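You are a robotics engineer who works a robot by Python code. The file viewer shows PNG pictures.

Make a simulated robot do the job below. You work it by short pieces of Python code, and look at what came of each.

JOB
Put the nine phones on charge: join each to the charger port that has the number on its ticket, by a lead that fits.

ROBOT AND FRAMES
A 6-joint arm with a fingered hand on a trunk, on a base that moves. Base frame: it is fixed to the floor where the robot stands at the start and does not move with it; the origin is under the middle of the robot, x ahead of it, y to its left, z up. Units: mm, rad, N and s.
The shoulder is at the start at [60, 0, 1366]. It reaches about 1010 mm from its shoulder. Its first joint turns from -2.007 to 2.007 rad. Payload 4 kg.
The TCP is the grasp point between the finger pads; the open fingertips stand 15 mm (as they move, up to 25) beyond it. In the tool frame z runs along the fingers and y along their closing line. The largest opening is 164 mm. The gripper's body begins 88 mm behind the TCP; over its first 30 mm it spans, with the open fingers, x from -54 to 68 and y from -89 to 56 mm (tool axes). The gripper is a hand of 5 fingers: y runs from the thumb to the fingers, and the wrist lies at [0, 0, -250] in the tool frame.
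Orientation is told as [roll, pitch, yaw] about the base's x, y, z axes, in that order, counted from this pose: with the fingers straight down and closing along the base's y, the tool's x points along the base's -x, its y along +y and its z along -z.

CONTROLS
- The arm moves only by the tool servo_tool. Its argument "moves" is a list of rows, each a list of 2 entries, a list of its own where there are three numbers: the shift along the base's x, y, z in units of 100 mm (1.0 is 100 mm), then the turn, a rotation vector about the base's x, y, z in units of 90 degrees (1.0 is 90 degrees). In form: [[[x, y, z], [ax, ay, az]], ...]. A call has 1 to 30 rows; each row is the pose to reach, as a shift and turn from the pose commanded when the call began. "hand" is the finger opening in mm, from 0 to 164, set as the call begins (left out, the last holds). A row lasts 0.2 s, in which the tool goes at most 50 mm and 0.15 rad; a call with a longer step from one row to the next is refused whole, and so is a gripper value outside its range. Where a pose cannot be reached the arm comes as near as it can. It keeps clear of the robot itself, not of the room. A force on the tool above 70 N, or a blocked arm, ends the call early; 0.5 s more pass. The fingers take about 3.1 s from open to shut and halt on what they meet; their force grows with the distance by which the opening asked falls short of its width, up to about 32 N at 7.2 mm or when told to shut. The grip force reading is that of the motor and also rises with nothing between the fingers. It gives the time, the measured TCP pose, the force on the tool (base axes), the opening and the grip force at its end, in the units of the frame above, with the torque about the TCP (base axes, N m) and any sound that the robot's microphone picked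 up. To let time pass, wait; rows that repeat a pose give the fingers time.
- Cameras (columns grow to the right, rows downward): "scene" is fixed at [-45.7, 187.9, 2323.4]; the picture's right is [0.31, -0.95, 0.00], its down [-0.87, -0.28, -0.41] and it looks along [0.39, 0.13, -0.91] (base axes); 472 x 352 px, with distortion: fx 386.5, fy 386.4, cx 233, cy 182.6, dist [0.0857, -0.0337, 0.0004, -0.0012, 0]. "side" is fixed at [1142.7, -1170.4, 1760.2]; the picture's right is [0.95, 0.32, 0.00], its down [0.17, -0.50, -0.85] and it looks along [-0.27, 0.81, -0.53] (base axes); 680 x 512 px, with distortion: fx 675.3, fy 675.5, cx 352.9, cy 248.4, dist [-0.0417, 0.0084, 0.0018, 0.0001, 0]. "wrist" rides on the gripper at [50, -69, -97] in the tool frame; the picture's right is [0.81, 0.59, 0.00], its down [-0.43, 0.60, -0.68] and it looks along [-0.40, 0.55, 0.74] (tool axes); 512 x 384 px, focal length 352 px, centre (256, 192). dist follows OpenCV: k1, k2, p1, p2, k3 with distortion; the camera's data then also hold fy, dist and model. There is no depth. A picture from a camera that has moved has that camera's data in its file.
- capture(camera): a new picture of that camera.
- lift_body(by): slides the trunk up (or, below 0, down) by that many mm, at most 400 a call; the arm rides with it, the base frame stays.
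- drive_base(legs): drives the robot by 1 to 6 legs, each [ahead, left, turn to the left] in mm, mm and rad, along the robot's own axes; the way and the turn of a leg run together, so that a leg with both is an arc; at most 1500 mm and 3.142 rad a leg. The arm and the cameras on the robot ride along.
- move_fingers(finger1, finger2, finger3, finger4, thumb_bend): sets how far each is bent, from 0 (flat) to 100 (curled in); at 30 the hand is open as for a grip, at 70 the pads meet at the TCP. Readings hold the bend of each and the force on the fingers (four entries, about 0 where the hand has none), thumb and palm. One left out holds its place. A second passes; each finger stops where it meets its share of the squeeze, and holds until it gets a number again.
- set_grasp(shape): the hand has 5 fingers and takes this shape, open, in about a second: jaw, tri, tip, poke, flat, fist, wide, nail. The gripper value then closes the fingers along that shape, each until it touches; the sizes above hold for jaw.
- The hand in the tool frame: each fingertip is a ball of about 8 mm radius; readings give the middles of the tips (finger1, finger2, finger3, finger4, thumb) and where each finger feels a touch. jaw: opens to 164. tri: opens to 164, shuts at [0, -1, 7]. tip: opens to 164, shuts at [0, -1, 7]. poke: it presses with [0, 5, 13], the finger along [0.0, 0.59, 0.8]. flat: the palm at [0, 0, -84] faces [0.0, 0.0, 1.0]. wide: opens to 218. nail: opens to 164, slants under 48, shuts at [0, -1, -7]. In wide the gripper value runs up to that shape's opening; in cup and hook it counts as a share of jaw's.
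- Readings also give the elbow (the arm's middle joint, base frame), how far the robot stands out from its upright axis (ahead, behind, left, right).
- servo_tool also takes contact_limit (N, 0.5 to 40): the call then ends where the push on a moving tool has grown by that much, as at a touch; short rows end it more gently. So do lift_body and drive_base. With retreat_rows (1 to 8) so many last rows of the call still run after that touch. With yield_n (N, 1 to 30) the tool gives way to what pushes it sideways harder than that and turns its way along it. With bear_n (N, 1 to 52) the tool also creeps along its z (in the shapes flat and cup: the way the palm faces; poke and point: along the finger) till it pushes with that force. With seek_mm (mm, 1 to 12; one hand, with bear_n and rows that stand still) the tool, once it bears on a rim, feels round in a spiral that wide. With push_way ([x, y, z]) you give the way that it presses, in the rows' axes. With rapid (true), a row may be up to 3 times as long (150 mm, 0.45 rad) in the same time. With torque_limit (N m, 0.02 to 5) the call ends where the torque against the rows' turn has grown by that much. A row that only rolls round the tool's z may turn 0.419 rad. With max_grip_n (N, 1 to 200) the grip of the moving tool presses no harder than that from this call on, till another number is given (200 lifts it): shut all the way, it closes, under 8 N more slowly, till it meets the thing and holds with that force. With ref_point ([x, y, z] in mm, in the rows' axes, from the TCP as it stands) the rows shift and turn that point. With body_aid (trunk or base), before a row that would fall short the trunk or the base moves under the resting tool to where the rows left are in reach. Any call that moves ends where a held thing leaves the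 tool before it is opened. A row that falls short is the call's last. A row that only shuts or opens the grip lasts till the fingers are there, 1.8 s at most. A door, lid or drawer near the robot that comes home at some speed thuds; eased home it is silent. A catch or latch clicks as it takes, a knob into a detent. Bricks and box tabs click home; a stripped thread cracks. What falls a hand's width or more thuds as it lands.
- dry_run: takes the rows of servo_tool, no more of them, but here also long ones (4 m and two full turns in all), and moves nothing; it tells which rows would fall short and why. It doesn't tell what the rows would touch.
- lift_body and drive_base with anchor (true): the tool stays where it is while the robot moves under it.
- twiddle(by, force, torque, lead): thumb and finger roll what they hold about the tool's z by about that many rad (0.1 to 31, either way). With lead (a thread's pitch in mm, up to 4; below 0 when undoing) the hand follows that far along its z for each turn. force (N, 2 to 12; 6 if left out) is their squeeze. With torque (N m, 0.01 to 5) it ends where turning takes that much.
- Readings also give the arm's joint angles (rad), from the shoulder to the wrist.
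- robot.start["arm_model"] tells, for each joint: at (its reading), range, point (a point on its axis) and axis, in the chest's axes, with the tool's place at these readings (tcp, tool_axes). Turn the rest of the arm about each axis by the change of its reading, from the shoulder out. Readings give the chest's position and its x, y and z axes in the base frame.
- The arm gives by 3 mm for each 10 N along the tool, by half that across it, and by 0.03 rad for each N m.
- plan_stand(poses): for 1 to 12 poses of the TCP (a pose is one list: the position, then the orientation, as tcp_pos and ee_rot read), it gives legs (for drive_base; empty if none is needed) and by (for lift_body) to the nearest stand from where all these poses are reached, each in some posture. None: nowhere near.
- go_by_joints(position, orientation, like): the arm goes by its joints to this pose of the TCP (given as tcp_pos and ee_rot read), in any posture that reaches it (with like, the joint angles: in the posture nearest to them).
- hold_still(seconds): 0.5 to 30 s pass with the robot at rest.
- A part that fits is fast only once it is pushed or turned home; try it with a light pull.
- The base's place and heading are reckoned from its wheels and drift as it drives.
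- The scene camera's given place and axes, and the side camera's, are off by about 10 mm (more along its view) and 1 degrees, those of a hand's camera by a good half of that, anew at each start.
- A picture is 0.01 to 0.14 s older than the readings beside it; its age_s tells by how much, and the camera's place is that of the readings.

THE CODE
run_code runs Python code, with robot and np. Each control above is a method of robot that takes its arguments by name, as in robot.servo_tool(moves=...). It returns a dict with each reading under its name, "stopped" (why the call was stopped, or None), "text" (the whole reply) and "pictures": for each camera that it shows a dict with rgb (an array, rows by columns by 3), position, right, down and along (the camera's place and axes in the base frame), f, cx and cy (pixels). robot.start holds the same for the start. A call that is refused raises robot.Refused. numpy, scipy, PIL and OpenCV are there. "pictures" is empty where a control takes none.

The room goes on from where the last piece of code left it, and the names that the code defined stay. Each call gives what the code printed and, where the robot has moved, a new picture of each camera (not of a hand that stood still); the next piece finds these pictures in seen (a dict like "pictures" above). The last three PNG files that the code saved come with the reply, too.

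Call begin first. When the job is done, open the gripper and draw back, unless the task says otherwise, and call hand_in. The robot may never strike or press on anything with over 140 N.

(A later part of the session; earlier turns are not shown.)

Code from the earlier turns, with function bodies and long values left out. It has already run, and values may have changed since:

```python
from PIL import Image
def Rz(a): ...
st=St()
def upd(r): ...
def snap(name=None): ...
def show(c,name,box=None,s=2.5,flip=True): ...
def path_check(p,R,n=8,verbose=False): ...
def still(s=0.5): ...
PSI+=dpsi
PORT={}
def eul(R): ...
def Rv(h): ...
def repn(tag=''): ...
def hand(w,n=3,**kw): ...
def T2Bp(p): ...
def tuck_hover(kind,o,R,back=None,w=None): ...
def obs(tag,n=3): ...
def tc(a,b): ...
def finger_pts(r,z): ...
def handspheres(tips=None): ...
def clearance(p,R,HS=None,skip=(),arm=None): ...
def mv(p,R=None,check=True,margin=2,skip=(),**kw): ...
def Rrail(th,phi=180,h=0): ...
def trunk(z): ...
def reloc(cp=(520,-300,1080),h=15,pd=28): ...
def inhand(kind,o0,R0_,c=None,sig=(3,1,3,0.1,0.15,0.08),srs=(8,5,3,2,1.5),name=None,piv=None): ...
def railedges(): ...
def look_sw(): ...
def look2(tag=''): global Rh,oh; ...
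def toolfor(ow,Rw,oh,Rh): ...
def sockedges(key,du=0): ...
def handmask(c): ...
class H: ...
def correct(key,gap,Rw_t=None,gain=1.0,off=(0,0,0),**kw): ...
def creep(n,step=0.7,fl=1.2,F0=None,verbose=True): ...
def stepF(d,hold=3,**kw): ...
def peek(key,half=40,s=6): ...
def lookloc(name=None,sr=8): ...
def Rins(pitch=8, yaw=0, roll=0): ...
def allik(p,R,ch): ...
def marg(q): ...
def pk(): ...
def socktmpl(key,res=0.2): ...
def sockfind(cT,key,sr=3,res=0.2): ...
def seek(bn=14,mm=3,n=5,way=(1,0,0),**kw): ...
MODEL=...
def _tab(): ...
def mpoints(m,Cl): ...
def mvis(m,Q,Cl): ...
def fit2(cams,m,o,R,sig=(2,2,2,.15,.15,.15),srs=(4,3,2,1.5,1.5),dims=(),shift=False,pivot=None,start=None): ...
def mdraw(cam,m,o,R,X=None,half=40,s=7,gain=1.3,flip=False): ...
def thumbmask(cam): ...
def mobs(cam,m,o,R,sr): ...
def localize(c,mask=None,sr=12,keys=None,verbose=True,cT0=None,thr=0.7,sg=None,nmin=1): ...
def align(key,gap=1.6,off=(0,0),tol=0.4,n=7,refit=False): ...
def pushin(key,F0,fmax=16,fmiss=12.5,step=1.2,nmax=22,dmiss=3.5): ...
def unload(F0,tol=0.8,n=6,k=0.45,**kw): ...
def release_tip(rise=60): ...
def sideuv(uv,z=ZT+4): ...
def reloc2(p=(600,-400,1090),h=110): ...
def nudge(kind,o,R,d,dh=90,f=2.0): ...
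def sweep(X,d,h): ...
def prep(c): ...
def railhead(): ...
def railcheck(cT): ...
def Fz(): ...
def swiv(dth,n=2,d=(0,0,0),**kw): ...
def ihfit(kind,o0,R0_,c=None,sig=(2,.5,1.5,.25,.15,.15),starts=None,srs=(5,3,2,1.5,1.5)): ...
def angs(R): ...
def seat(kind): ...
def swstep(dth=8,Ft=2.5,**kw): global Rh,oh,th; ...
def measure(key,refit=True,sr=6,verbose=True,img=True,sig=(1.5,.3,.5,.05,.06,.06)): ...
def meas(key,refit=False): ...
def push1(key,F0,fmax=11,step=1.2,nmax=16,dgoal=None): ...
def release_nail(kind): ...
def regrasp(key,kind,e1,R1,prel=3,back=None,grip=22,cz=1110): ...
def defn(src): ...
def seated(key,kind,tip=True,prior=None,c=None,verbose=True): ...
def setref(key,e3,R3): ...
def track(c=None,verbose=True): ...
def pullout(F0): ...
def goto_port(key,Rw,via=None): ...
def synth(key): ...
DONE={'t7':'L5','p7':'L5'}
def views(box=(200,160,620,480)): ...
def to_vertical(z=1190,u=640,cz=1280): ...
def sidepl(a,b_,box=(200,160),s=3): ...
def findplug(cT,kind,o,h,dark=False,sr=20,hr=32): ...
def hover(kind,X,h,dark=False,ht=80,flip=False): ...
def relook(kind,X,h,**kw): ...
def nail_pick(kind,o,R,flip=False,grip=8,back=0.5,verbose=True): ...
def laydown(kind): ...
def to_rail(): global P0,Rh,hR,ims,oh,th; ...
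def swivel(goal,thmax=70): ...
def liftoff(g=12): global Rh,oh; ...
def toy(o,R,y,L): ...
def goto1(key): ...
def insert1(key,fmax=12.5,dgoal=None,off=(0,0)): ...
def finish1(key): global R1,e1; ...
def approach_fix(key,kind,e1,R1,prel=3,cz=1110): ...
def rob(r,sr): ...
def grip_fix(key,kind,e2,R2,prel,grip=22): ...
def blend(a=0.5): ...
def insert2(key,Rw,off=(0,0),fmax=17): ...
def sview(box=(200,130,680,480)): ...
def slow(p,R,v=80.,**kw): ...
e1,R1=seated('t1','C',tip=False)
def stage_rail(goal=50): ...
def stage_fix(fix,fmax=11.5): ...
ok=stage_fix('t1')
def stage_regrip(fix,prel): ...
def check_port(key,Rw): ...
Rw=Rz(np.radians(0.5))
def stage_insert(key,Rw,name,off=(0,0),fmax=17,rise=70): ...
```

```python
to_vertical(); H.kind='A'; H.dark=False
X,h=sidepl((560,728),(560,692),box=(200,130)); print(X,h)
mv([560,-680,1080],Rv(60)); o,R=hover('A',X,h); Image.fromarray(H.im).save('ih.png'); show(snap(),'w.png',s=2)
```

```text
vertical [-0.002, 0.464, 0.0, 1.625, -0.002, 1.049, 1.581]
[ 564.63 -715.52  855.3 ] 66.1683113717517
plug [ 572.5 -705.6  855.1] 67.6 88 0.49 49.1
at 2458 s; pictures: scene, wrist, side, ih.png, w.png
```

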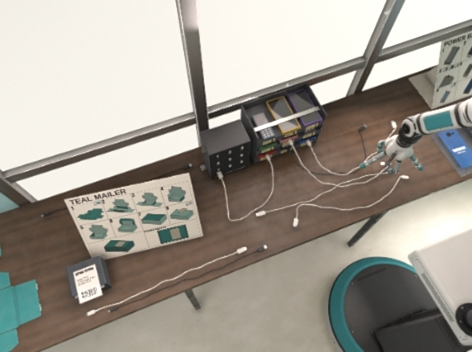

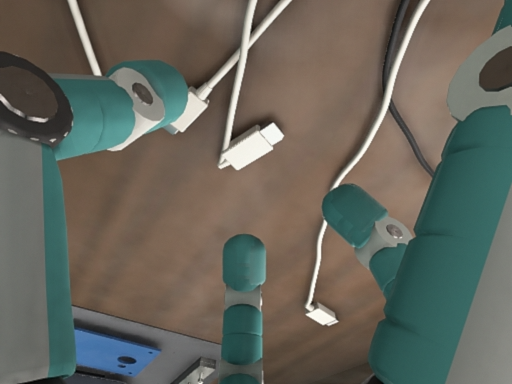

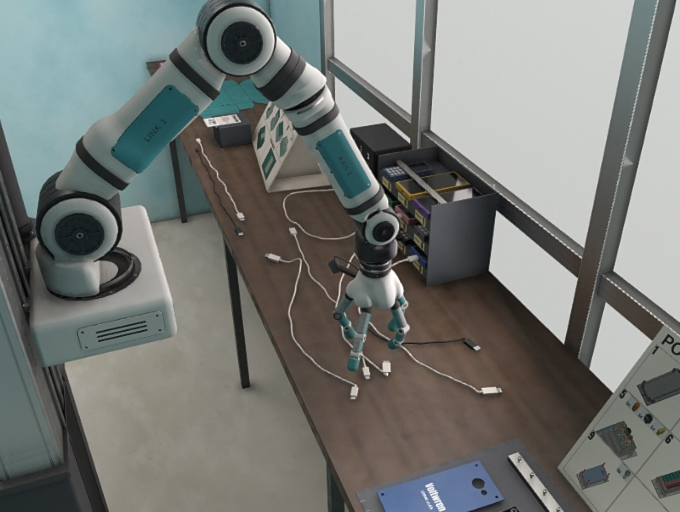

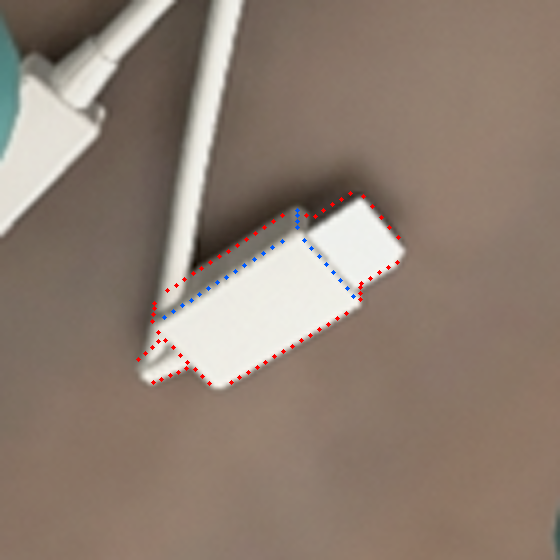

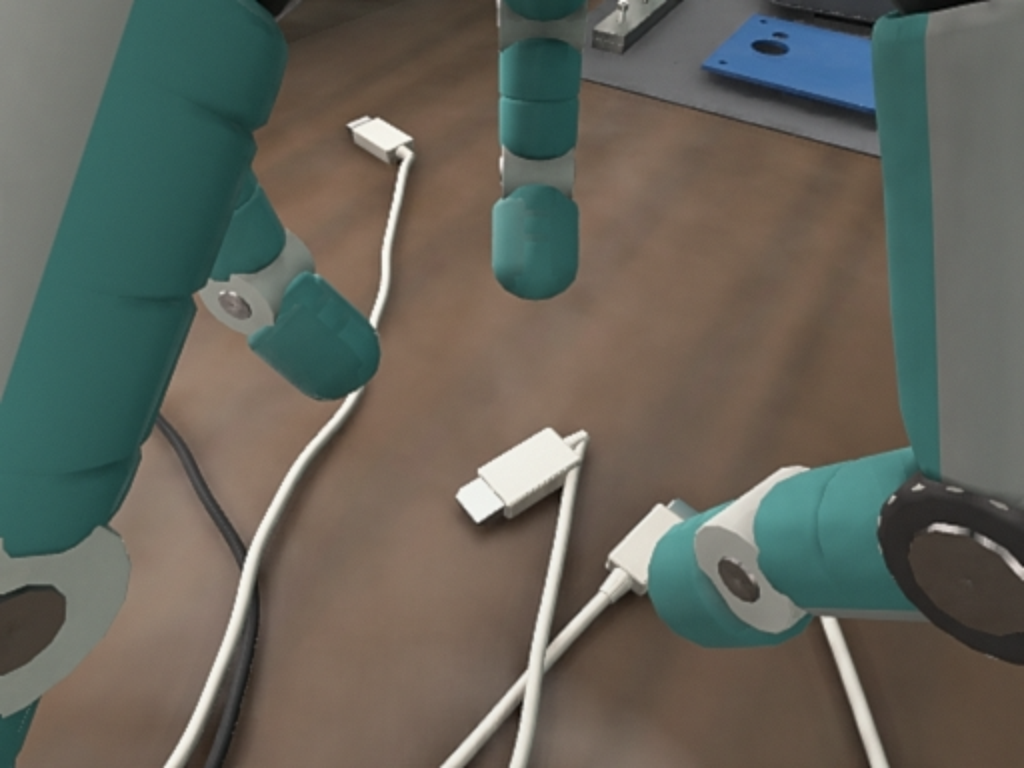

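```python
ok=nail_pick('A',o,R,slide=-26); print(ok); show(snap(),'w.png',s=2)
```

```text
picked p [ 567.27 -719.18  877.98] w 12.2 gf 7.4 ff [0.0, 4.7, 4.3, 0.0, 7.8, 0.0] F [ 0.06 -0.21  0.14] tips [9.1, 12.9, -6.2] [-8.6, 13.0, -7.3] [0.1, -14.0, -7.0] [[8.2, 7.4, -1.2], [-8.3, 6.8, -0.1], [-3.4, -8.7, -2.6]] 
True
at 2472 s; pictures: scene, wrist, side, w.png
```

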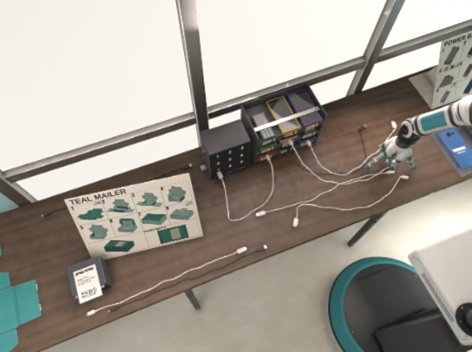

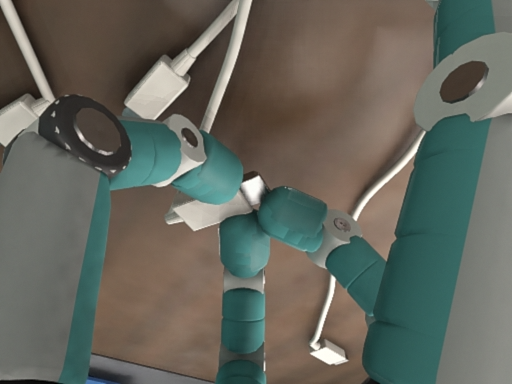

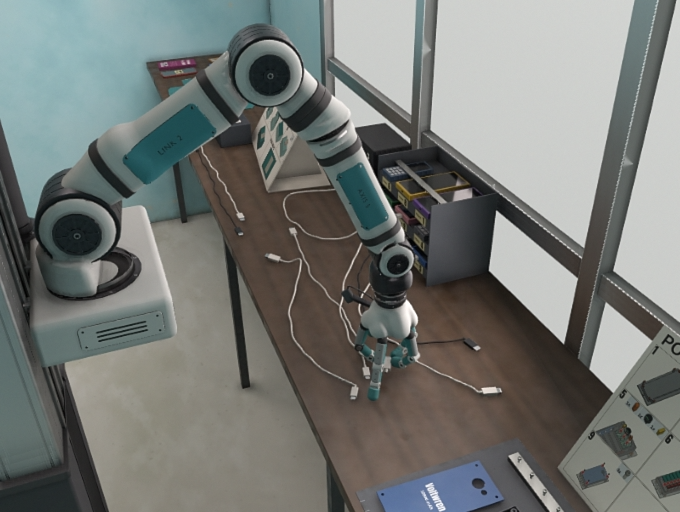

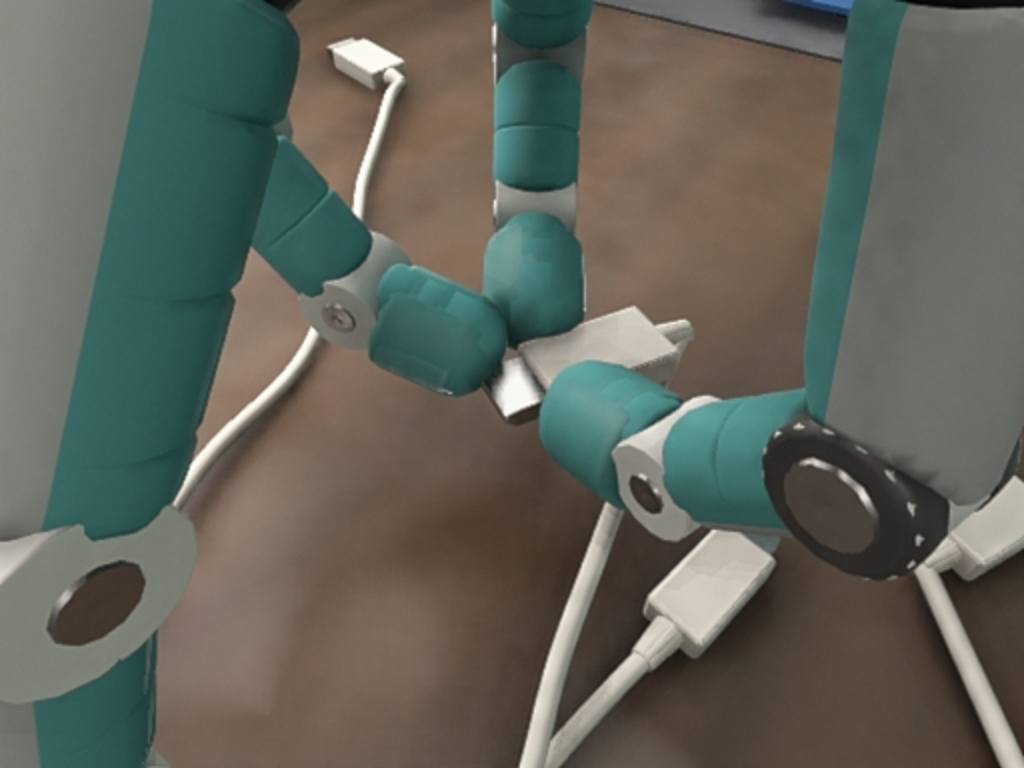

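```python
slow([575,-735,880],Rv(0),60); slow([580,-765,875],Rv(-60),60); laydown('A')
o,R=hover('A',[574,-755],-60); Image.fromarray(H.im).save('ih.png'); show(snap(),'w.png',s=2)
```

```text
laid at 8.1
plug [ 576.7 -766.6  855. ] -74.7 90 0.38 56.6
at 2487 s; pictures: scene, wrist, side, ih.png, w.png
```

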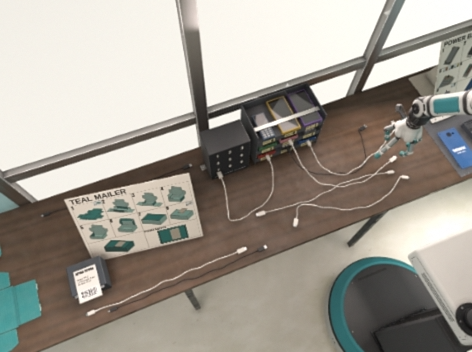

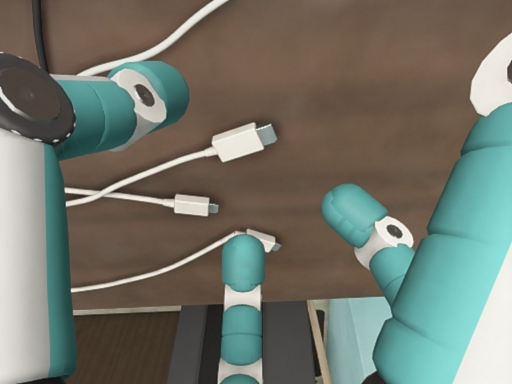

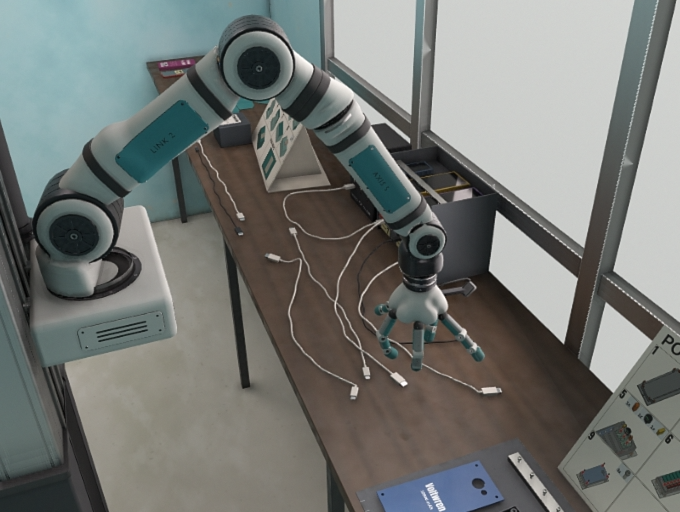

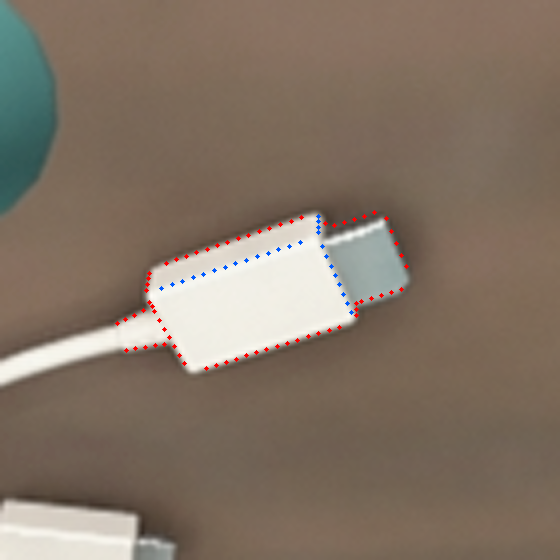

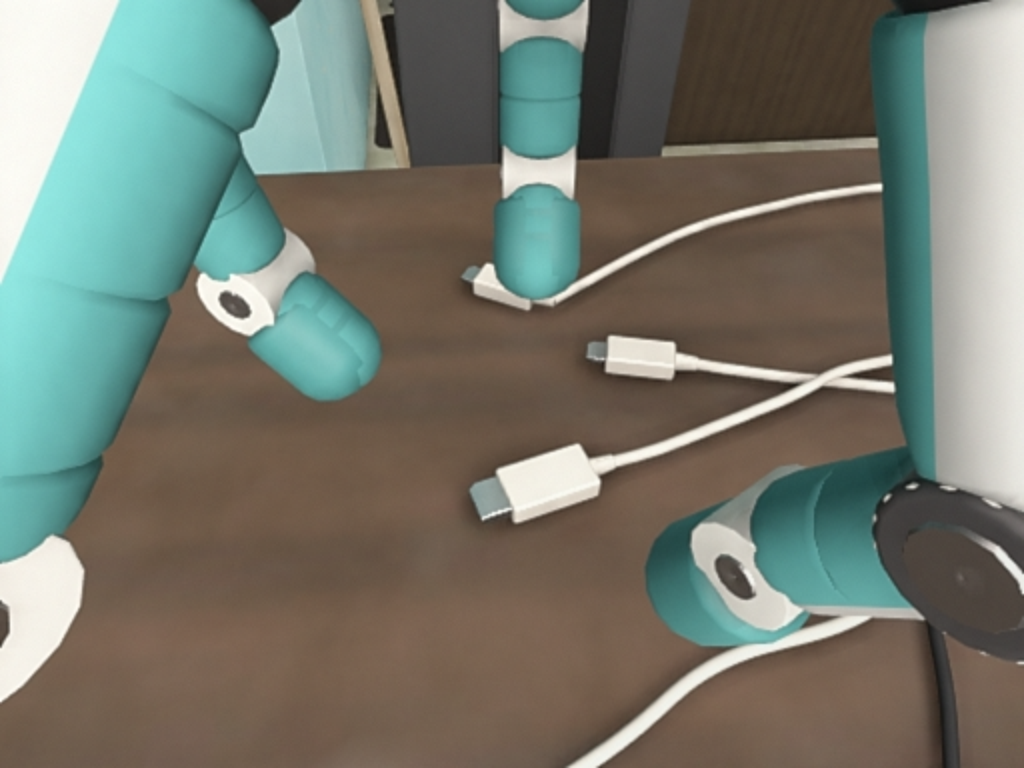

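```python
ok=nail_pick('A',o,R)
if ok:
    slow([585,-680,1000],Rv(-60),150); slow([600,-560,1090],Rv(0),150); stage_rail(55)
```

```text
picked p [ 571.54 -750.16  874.68] w 16.1 gf 7.5 ff [0.1, 3.3, 3.5, 0.0, 7.0, 0.1] F [-0.12  0.07  0.04] tips [9.1, 13.4, -8.1] [-8.9, 12.8, -8.0] [0.2, -15.9, -7.7] [[9.4, 6.1, -4.9], [-9.4, 6.3, -3.6], [0.6, -9.9, -6.5]] 
base [  18.78 -489.9     0.54] 
  loc ['t1', 'td1', 'td9', 'td2', 'tt1', 's1'] rms 0.14 d [-2.52 -1.33  0.74] [ 0.09 -0.07 -0.27]
over rail [14.4 -1.  -4.2] th -1 yaw -1 roll 1 29.2
seated p [ 782.16 -492.62 1063.75] w 17.0 gf 4.2 ff [0.1, 1.9, 2.7, 0.1, 5.5, 0.1] F [-0.1   0.89  4.14] tips [9.1, 12.6, -7.8] [-8.8, 12.1, -7.2] [0.2, -15.9, -7.7] [[8.6, 6.7, -8.1], [-9.0, 5.5, -8.0], [-0.2, -10.6, -9.0]] 
   [14.5 -0.8 -5.7] th 0 yaw -1 roll -1 29.1
8 | th 7 yaw -1 roll -3 cen [ 0.6 -1.  -6.3] sc 35.0 w 17.1 ff [0.0, 2.3, 2.9, 0.0, 4.7] F [0.4 0.6 2.4] b 14.0
16 | th 13 yaw -2 roll -2 cen [ 0.8 -0.9 -7.1] sc 34.2 w 17.0 ff [0.0, 2.4, 2.4, 0.0, 3.8] F [-0.2 -0.1  2.2] b 14.0
24 | th 17 yaw -1 roll -4 cen [ 1.1 -0.9 -7.8] sc 36.5 w 17.0 ff [0.0, 2.6, 2.0, 0.0, 3.9] F [0.4 0.5 1.9] b 14.0
32 | th 25 yaw 0 roll -8 cen [ 1.5 -0.9 -8.8] sc 38.5 w 16.3 ff [0.0, 2.6, 1.1, 0.1, 3.5] F [-0.4  0.5  0.9] b 14.0
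40 | th 31 yaw 2 roll -14 cen [ 2.  -0.5 -9. ] sc 39.3 w 16.2 ff [0.1, 2.5, 0.3, 0.1, 2.8] F [0.3 1.  0.4] b 15.0
48 | th 38 yaw 5 roll -18 cen [ 2.8 -0.2 -9.9] sc 45.7 w 16.2 ff [0.0, 3.1, 0.3, 0.0, 2.2] F [0.4 0.3 0.8] b 16.0
56 | th 49 yaw 4 roll -15 cen [  3.5  -0.1 -10.3] sc 41.7 w 15.5 ff [0.0, 2.5, 0.1, 0.1, 1.7] F [ 0.7 -0.2  0.7] b 16.0
64 | th 54 yaw 4 roll -15 cen [  4.   -0.3 -10.6] sc 41.9 w 14.4 ff [0.1, 3.3, 0.0, 0.0, 2.5] F [ 0.  -0.   0.7] b 19.0
70 | th 60 yaw 4 roll -18 cen [  5.   -0.6 -10.9] sc 44.7 w 14.4 ff [0.1, 3.2, 0.0, 0.0, 2.3] F [0.  0.4 0.5] b 19.0
off p [ 737.9  -490.35 1080.25] w 12.1 gf 10.4 ff [0.0, 8.3, 1.3, 0.0, 8.0, 0.0] F [-0.21  0.06 -0.27] tips [7.9, 11.8, -7.2] [-6.2, 8.2, -10.2] [-0.7, -13.0, -8.2] [[6.9, 7.4, -7.4], [-0.1, 7.1, -12.4], [1.9, -8.5, -7.6]] 
   [12.2 -1.   0.5] th 56 yaw 4 roll -18 44.5
at 2543 s; pictures: scene, wrist, side, ih.png
```

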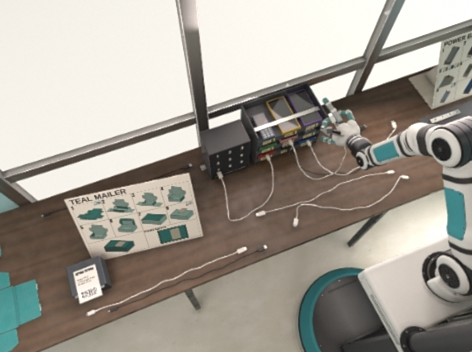

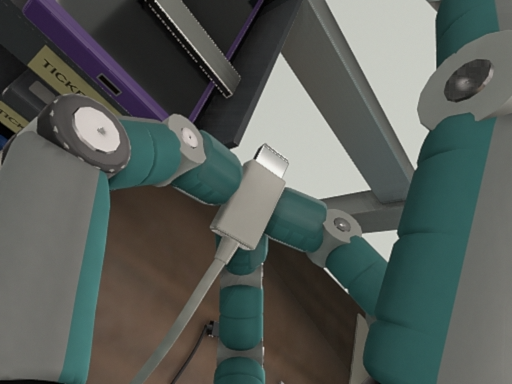

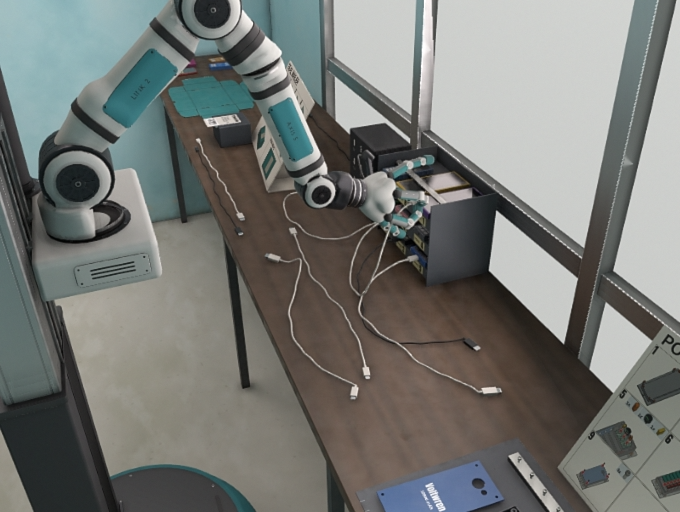

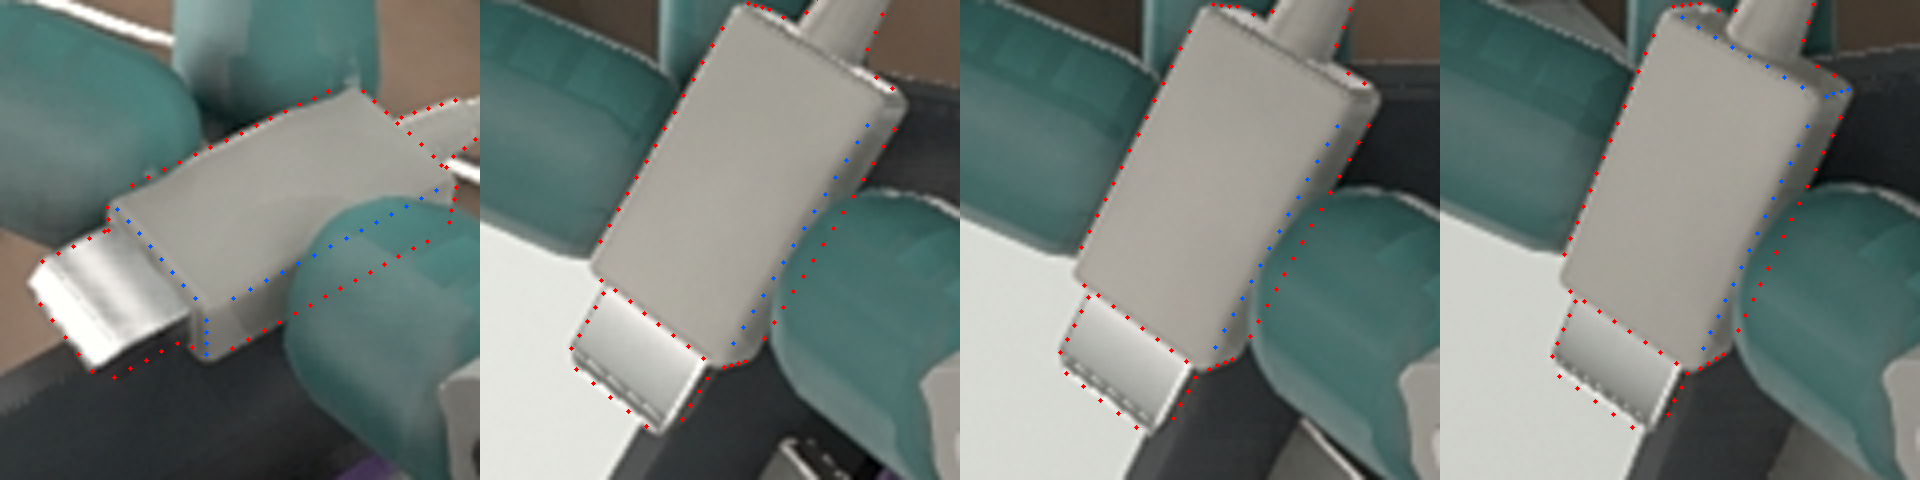

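```python
ok=stage_fix('p1')
if ok: finish1('p1'); Image.fromarray(H.sim).save('s.png')
```

```text
clear (3.9, 'charger', 'finger2.2')
  loc ['p1', 'pd1', 'p2', 'pd4'] rms 0.42 d [ 0.83 -0.48 -1.65] [-0.1   0.    0.07]
  ih [12.67 -1.76  0.57] th 56 yaw 8 roll -18 69 36.7
  tip-socket [-19.     1.06   3.64] eul [-0.3  -0.94  3.39]
  loc ['p1', 'pd1', 'p2'] rms 0.41 d [ 0.01  0.38 -0.46] [-0.   -0.02  0.05]
  ih [13.59 -2.51 -0.22] th 52 yaw 10 roll -16 66 34.8
  tip-socket [-4.83  1.16  2.54] eul [ 0.82 -5.34  2.72]
   align [[-2.8, 0.5, -0.7], [-1.8, -1.1, -0.5], [-2.0, -0.9, -0.2], [-1.3, -0.7, -0.8], [-1.2, 0.1, -0.2]]
  F0 [0.4 0.1 0. ] [-0.3  0.3 -0.8]
   push -0.8,-0.3,-0.8|0,1,-0|-0.6,-0.2,-0.4  0.6,0.5,-0.8|0,0,-0|-0.3,-0.1,-0.2  0.9,0.7,-0.5|1,1,-1|-1.7,-0.2,-0.3  1.5,0.1,-1.5|1,0,-1|-3.4,-0.7,-0.2  1.8,-0.2,-1.4|2,0,-1|-4.4,-0.9,-0.2  2.8,-0.4,-0.9|2,0,-1|-5.0,-1.0,-1.0  3.4,-1.0,-1.9|2,-0,-2|-6.2,-1.1,-0.4  4.0,-0.9,-1.5|2,-0,-2|-7.6,-0.8,-0.5
   push 4.8,-1.3,-2.1|2,-1,-3|-8.9,-1.3,-0.7  4.7,-0.8,-1.0|1,-1,-3|-9.7,-0.7,-0.5  5.0,-0.8,-0.7|1,-0,-4|-10.4,-1.1,-0.8  5.1,-0.5,-0.5|1,0,-3|-12.1,-0.3,-0.8
 p [ 758.4   -31.17 1006.05] w 12.5 gf 11.9 ff [0.1, 12.4, 2.0, 0.1, 11.8, 0.1] F [-11.73  -0.18  -0.8 ] tips [7.8, 13.3, -8.7] [-5.5, 8.1, -10.8] [0.5, -13.0, -7.6] [[6.6, 7.5, -7.8], [-0.1, 6.8, -14.0], [1.2, -7.5, -9.3]] 
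  pull test 1.6
  seated p1 [-4.01 -0.67  0.06] [-1.7  0.1  3. ] 83 0.34 57.3
at 2582 s; pictures: scene, wrist, side, ih.png, s.png
```

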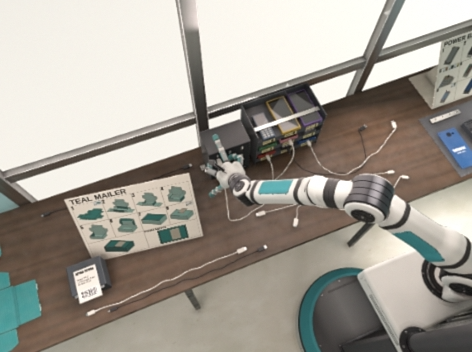

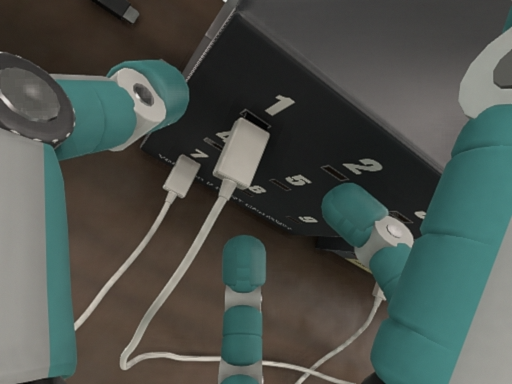

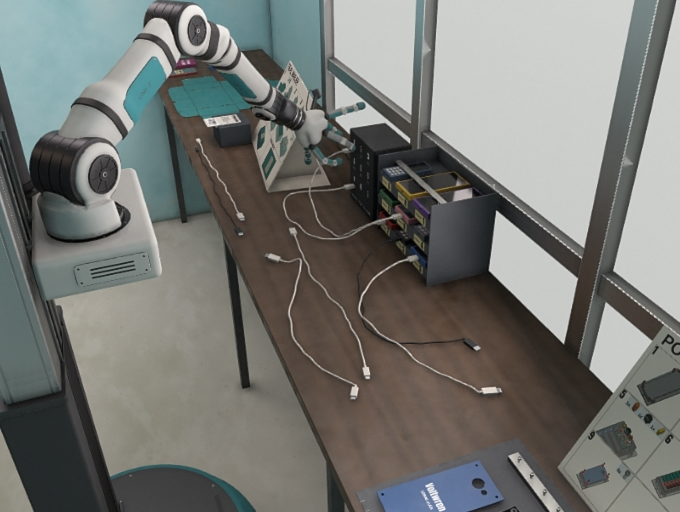

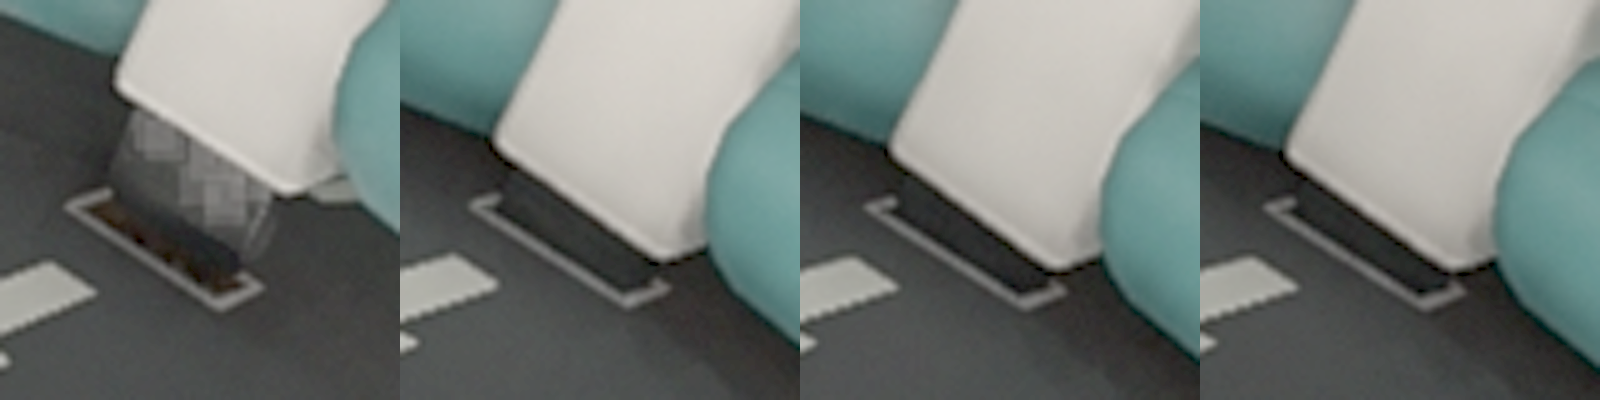

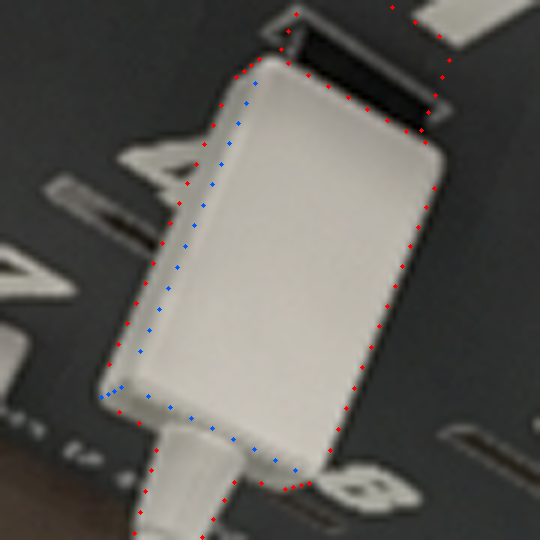

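```python
stage_regrip('p1',5)
Rw=np.eye(3)
if check_port('p9',Rw): goto_port('p9',Rw); Image.fromarray(H.im).save('s.png')
```

```text
seated p1 [-3.75 -0.31 -0.1 ] [-1.2 -1.3  2.7] 82 0.36 54.2 
  q [-0.82, 0.85, 0.0, 1.491, 1.038, -0.983, 2.478]
  seated p1 [-3.91 -0.42  0.01] [-1.2 -1.   2.7] 82 0.33 56.0 
  seated p1 [-3.91 -0.51  0.01] [-1.8 -1.   2.2] 59 0.47 34.0 
  grip err [ 0.4 -0.4 -0.9] F [ 0.2 -0.   0.4]
  gripped p [ 736.95  -37.25 1015.9 ] w 5.3 gf 22.3 ff [0.1, 13.6, 14.8, 0.0, 21.7, 0.0] F [-1.22  0.92  0.45] tips [6.4, 7.7, 6.7] [-5.9, 8.7, 7.0] [-0.3, -10.1, 5.4] [[4.2, 5.6, 5.7], [-5.5, 5.8, 6.0], [0.4, -5.1, 6.2]] 
  seated p1 [-4.19 -0.5  -0.07] [-2.5 -1.8  2.5] 53 0.54 26.2 
  inhand [-0.19 -1.35 25.29] [ 5.9 -1.2  0.1]
  pull [2.8, 4.5, -0.0, -0.4, -0.2, -0.2]
  track d [ 0.23 -0.27 -0.27] [-0.2  0.8 -1. ] 26.7 ref 26.8
  tool [ 0.   5.1 -0.1] 0.0 [-0.7   1.03  0.    1.62  0.8  -1.11  2.79] (9.7, 'charger', 'finger4.2')
  q [-0.73, 0.981, 0.0, 1.709, 0.82, -1.157, 2.817] F [ 0.2 -0.3  0.1]
  loc ['p5', 'pd9'] rms 0.05 d [ 1.57  1.29 -0.32] [ 0.    0.01 -0.  ]
  tip-socket [-16.75  -2.78   2.97] eul [ 0.06  0.11 -0.04]
at 2626 s; pictures: scene, wrist, side, ih.png, s.png
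```

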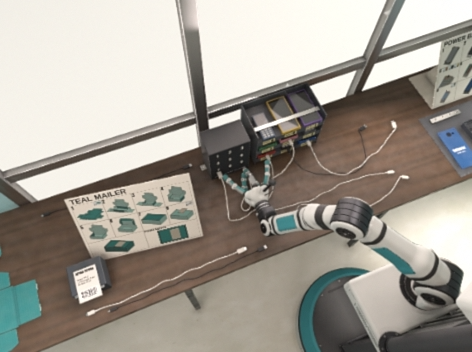

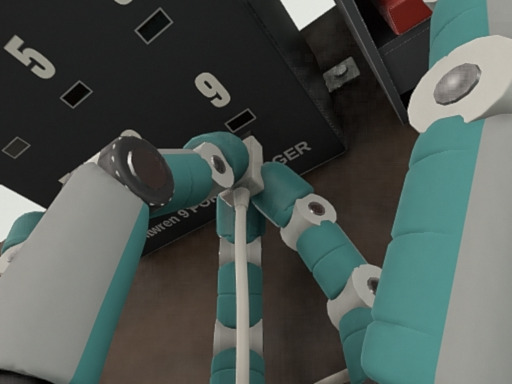

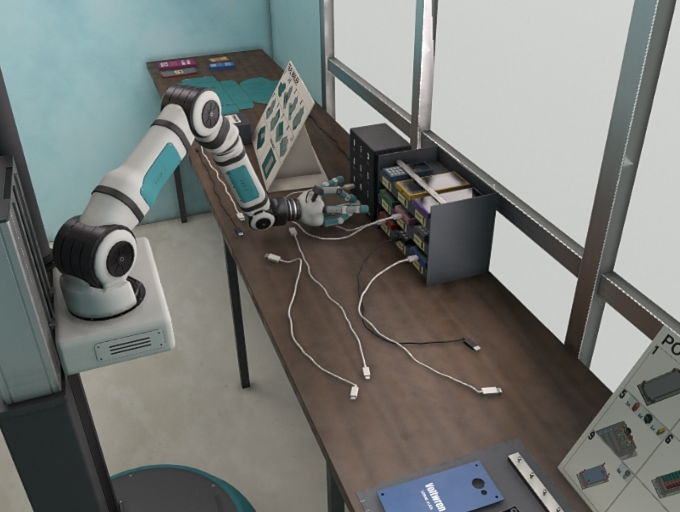

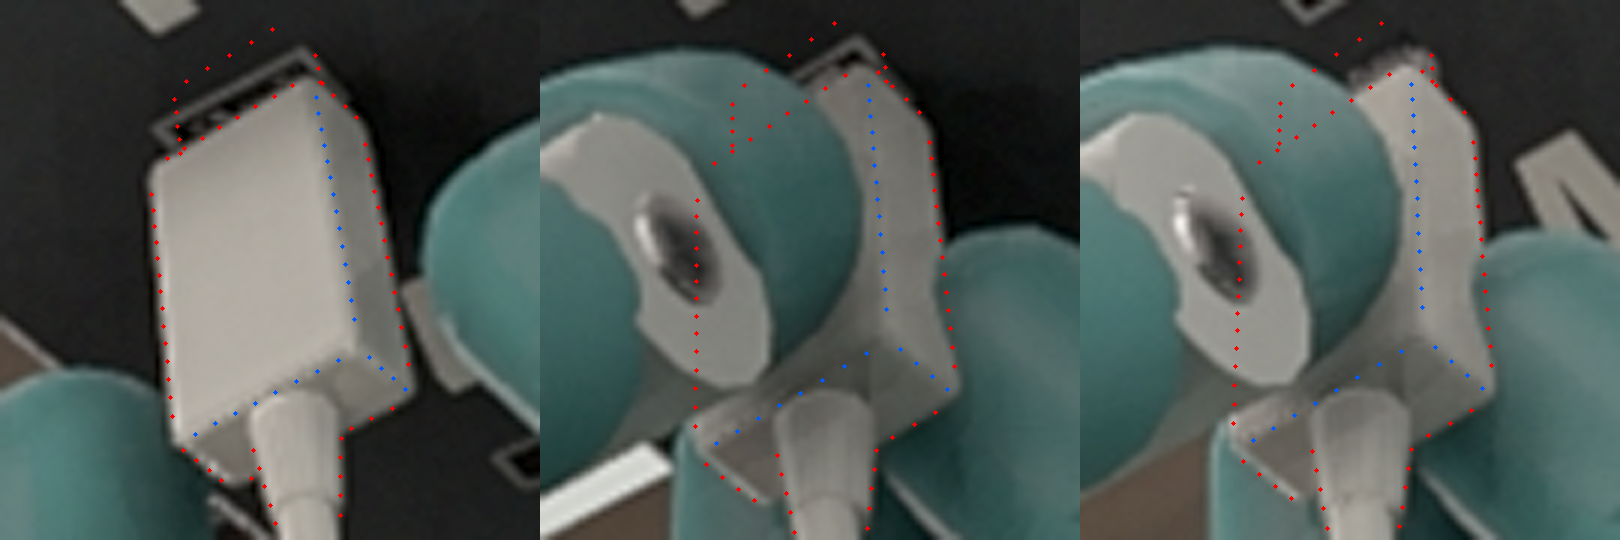

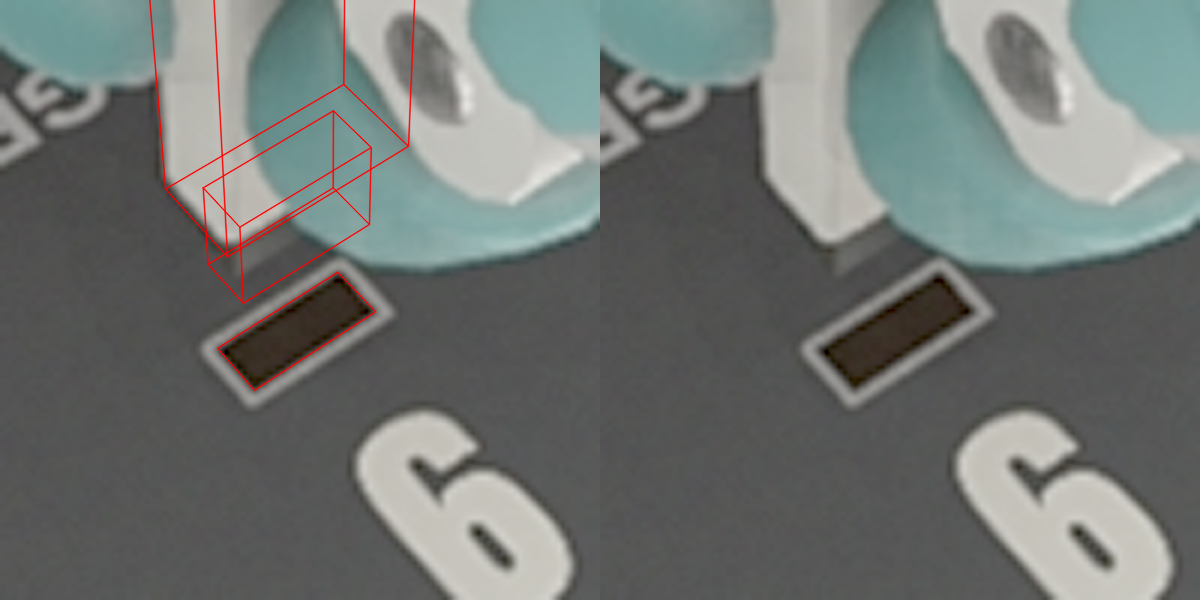

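```python
print(stage_insert('p9',Rw,'L3')); sc=sview()
```

```text
align [[-2.4, 0.0, 0.3]]
  F1 [-0.1  0.1  0.1] eul [ 0.  -0.4  0. ] tool [ 0.   4.7 -0.1]
   push -0.9,-0.2,0.8|-0.2,0.1,-0.1  1.1,0.5,0.8|0.0,0.2,0.7  2.1,0.2,0.7|-1.0,-0.0,1.0  3.0,0.7,0.9|-2.3,-0.2,0.2  3.7,0.7,1.2|-3.7,-0.6,0.3  4.3,0.9,0.9|-5.7,-1.0,1.1  5.0,0.8,1.1|-6.6,-0.8,1.0  5.6,0.7,1.0|-7.8,-0.0,1.1  6.2,0.6,1.1|-9.5,0.0,0.7  6.7,0.4,1.1|-10.9,-0.1,0.6  8.8,1.0,0.7|-9.0,0.0,0.4  10.6,0.4,0.8|-10.2,-0.3,0.5  10.8,0.7,0.9|-11.4,-1.0,-0.2  11.4,0.9,0.5|-14.8,-1.0,0.5  11.6,0.8,0.3|-16.7,-0.3,1.2  11.4,0.6,0.6|-18.9,0.1,-0.3
  track d [-1.75 -0.75 -0.45] [-0.1  1.4 -2.1] 25.4 ref 26.8
[-1.   -0.27  0.08]
  seated p9 [0.92 0.31 0.23] [-0.   1.1 -0.9] 39 0.34 27.3 
True
at 2657 s; pictures: scene, wrist, side, ih.png, side.png
```

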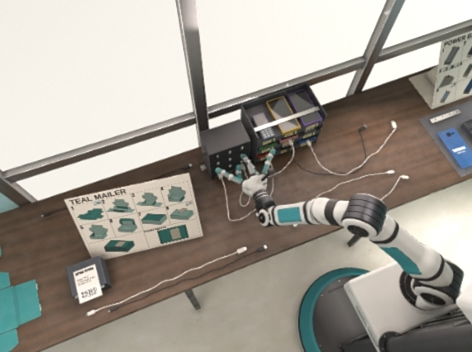

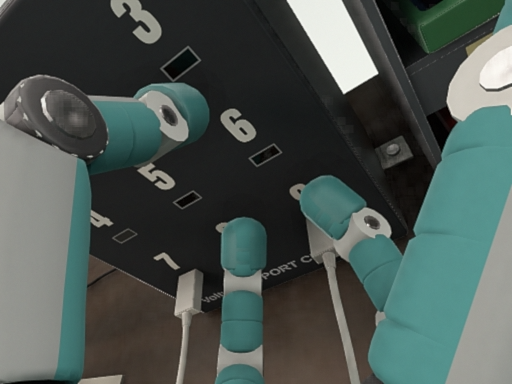

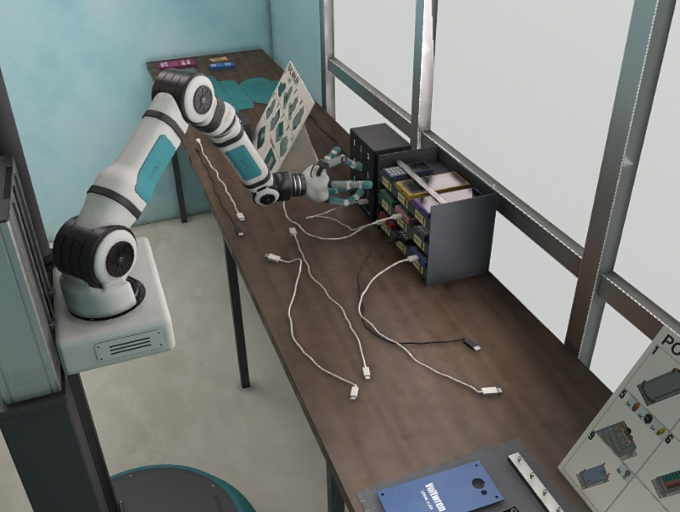

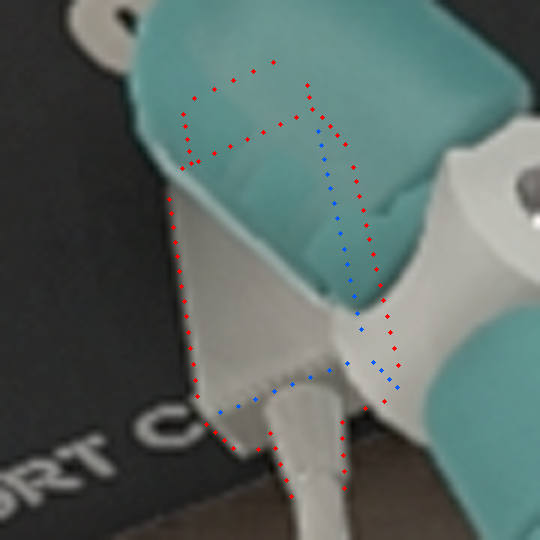

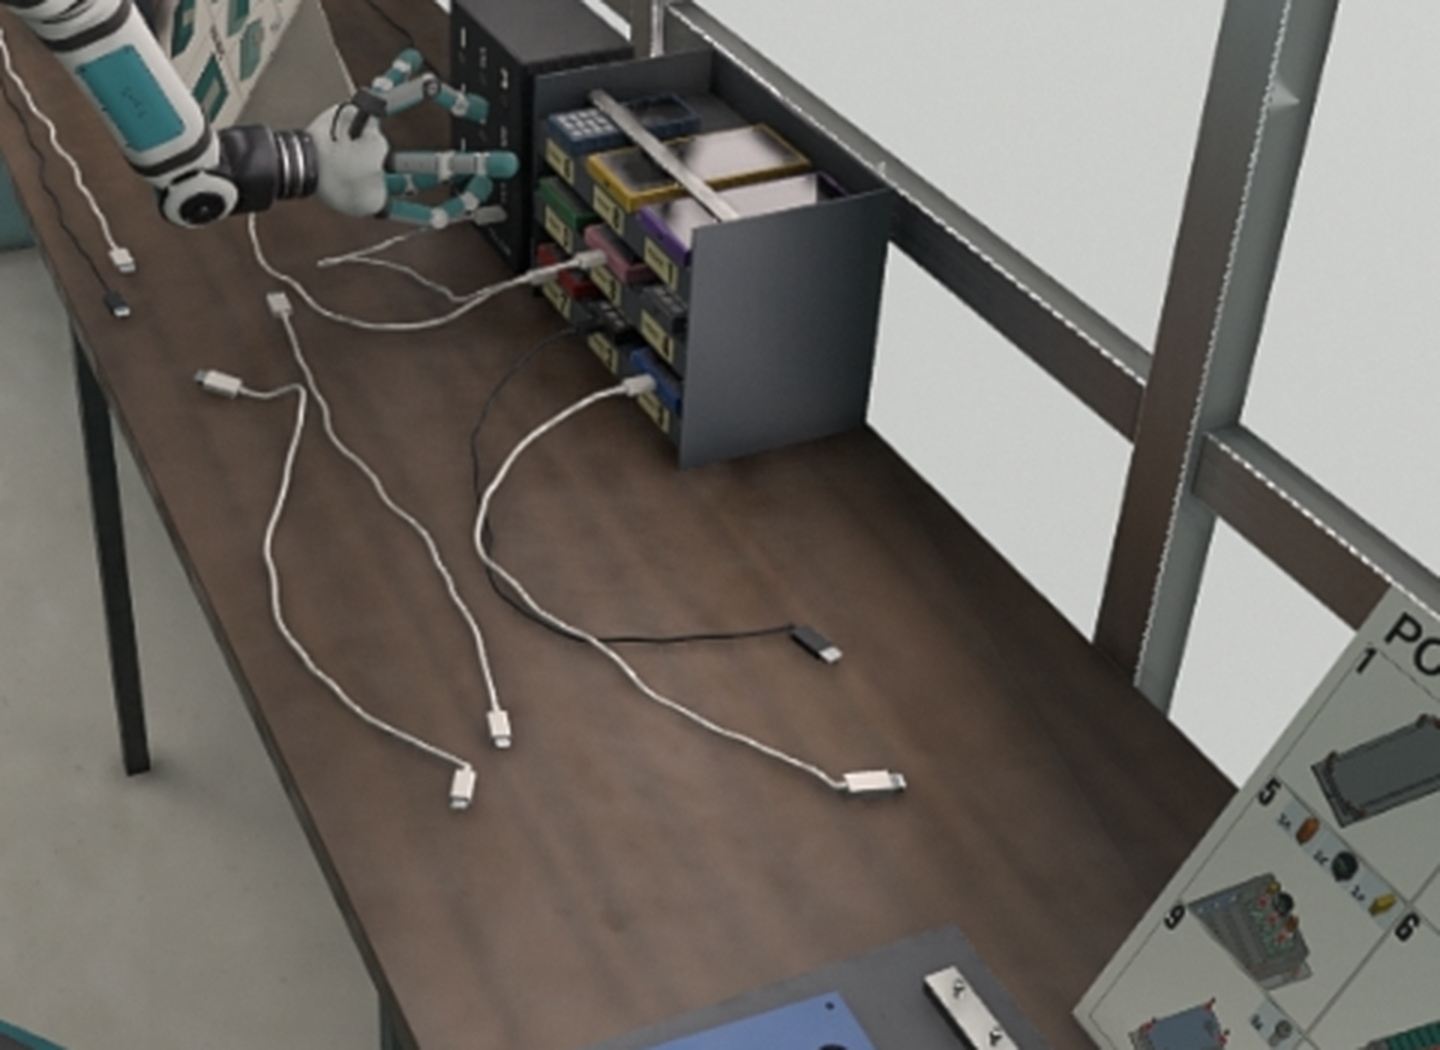

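```python
to_vertical(); H.kind='C'; H.dark=False
X,h=sidepl((495,712),(503,745),box=(200,130)); print(X,h)
mv([540,-650,1080],Rv(-60)); o,R=hover('C',X,h); Image.fromarray(H.im).save('ih.png')
if abs(eul(R)[2]-h)<20 and np.linalg.norm(o[:2]-X[:2])<30: ok=nail_pick('C',o,R); print(ok)
```

```text
vertical [0.009, 0.463, 0.0, 1.628, 0.002, 1.047, 1.569]
[ 522.33 -711.03  855.3 ] -102.9615327689498
plug [ 518.6 -724.1  855. ] -104.6 95 0.46 51.5
picked p [ 520.46 -711.56  878.3 ] w 9.2 gf 8.6 ff [0.0, 4.0, 4.9, 0.0, 8.0, 0.0] F [-0.33  0.2  -0.08] tips [8.4, 11.1, -7.5] [-6.5, 11.0, -7.1] [0.0, -13.6, -7.4] [[6.5, 5.3, -4.3], [-7.2, 4.5, -3.1], [0.4, -8.3, -5.8]] 
True
at 2690 s; pictures: scene, wrist, side, ih.png
```

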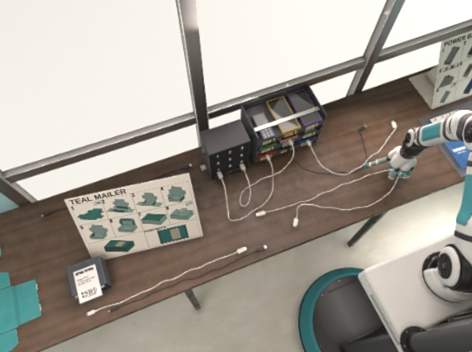

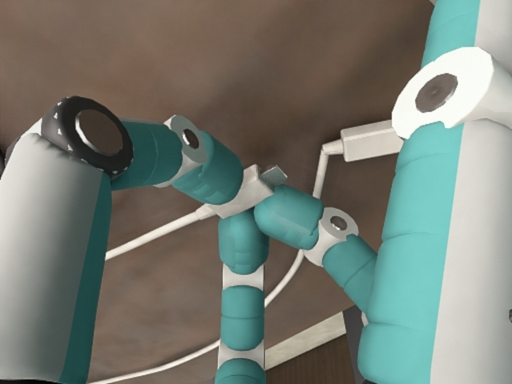

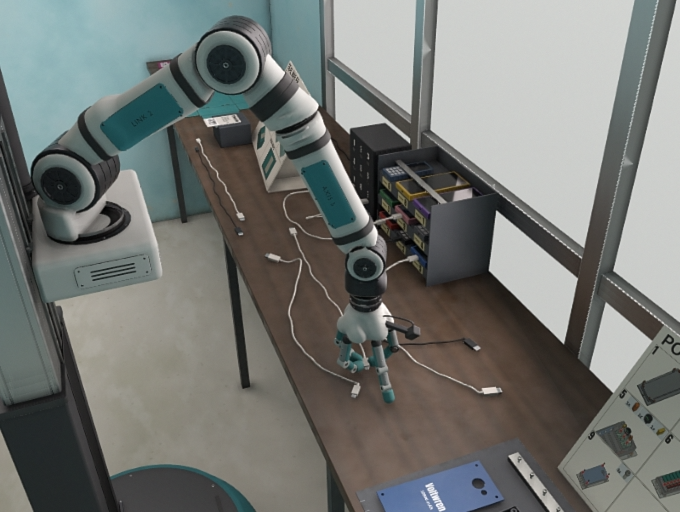

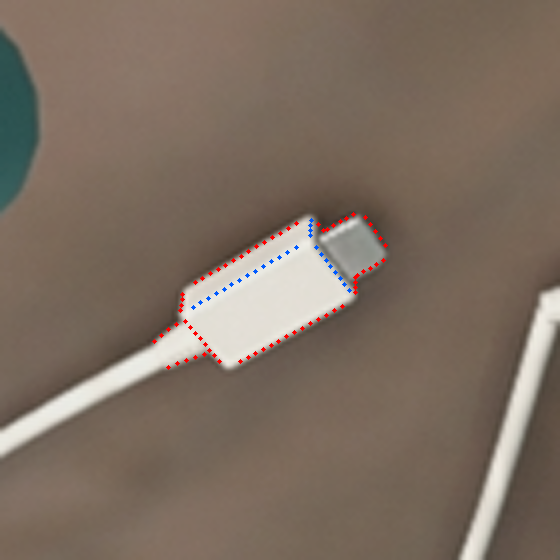

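```python
slow([520,-640,1050],Rv(-90),150); slow([520,-480,1290],Rv(-70),150); upd(robot.lift_body(by=165.)); 
slow([535,-590,1455],Rv(-15),100); slow([535,-590,1455],Rv(45),100); still(3.0); repn(); sc=sview((150,50,630,450))
```

```text
p [ 534.33 -588.99 1455.8 ] w 8.9 gf 7.9 ff [0.0, 5.2, 4.6, 0.0, 9.6, 0.0] F [ 0.02 -0.   -0.13] tips [6.8, 11.0, -6.5] [-7.5, 11.0, -7.4] [0.0, -13.6, -7.4] [[7.4, 5.2, -4.7], [-6.7, 4.8, -3.1], [0.0, -7.7, -6.4]]
at 2708 s; pictures: scene, wrist, side, side.png
```

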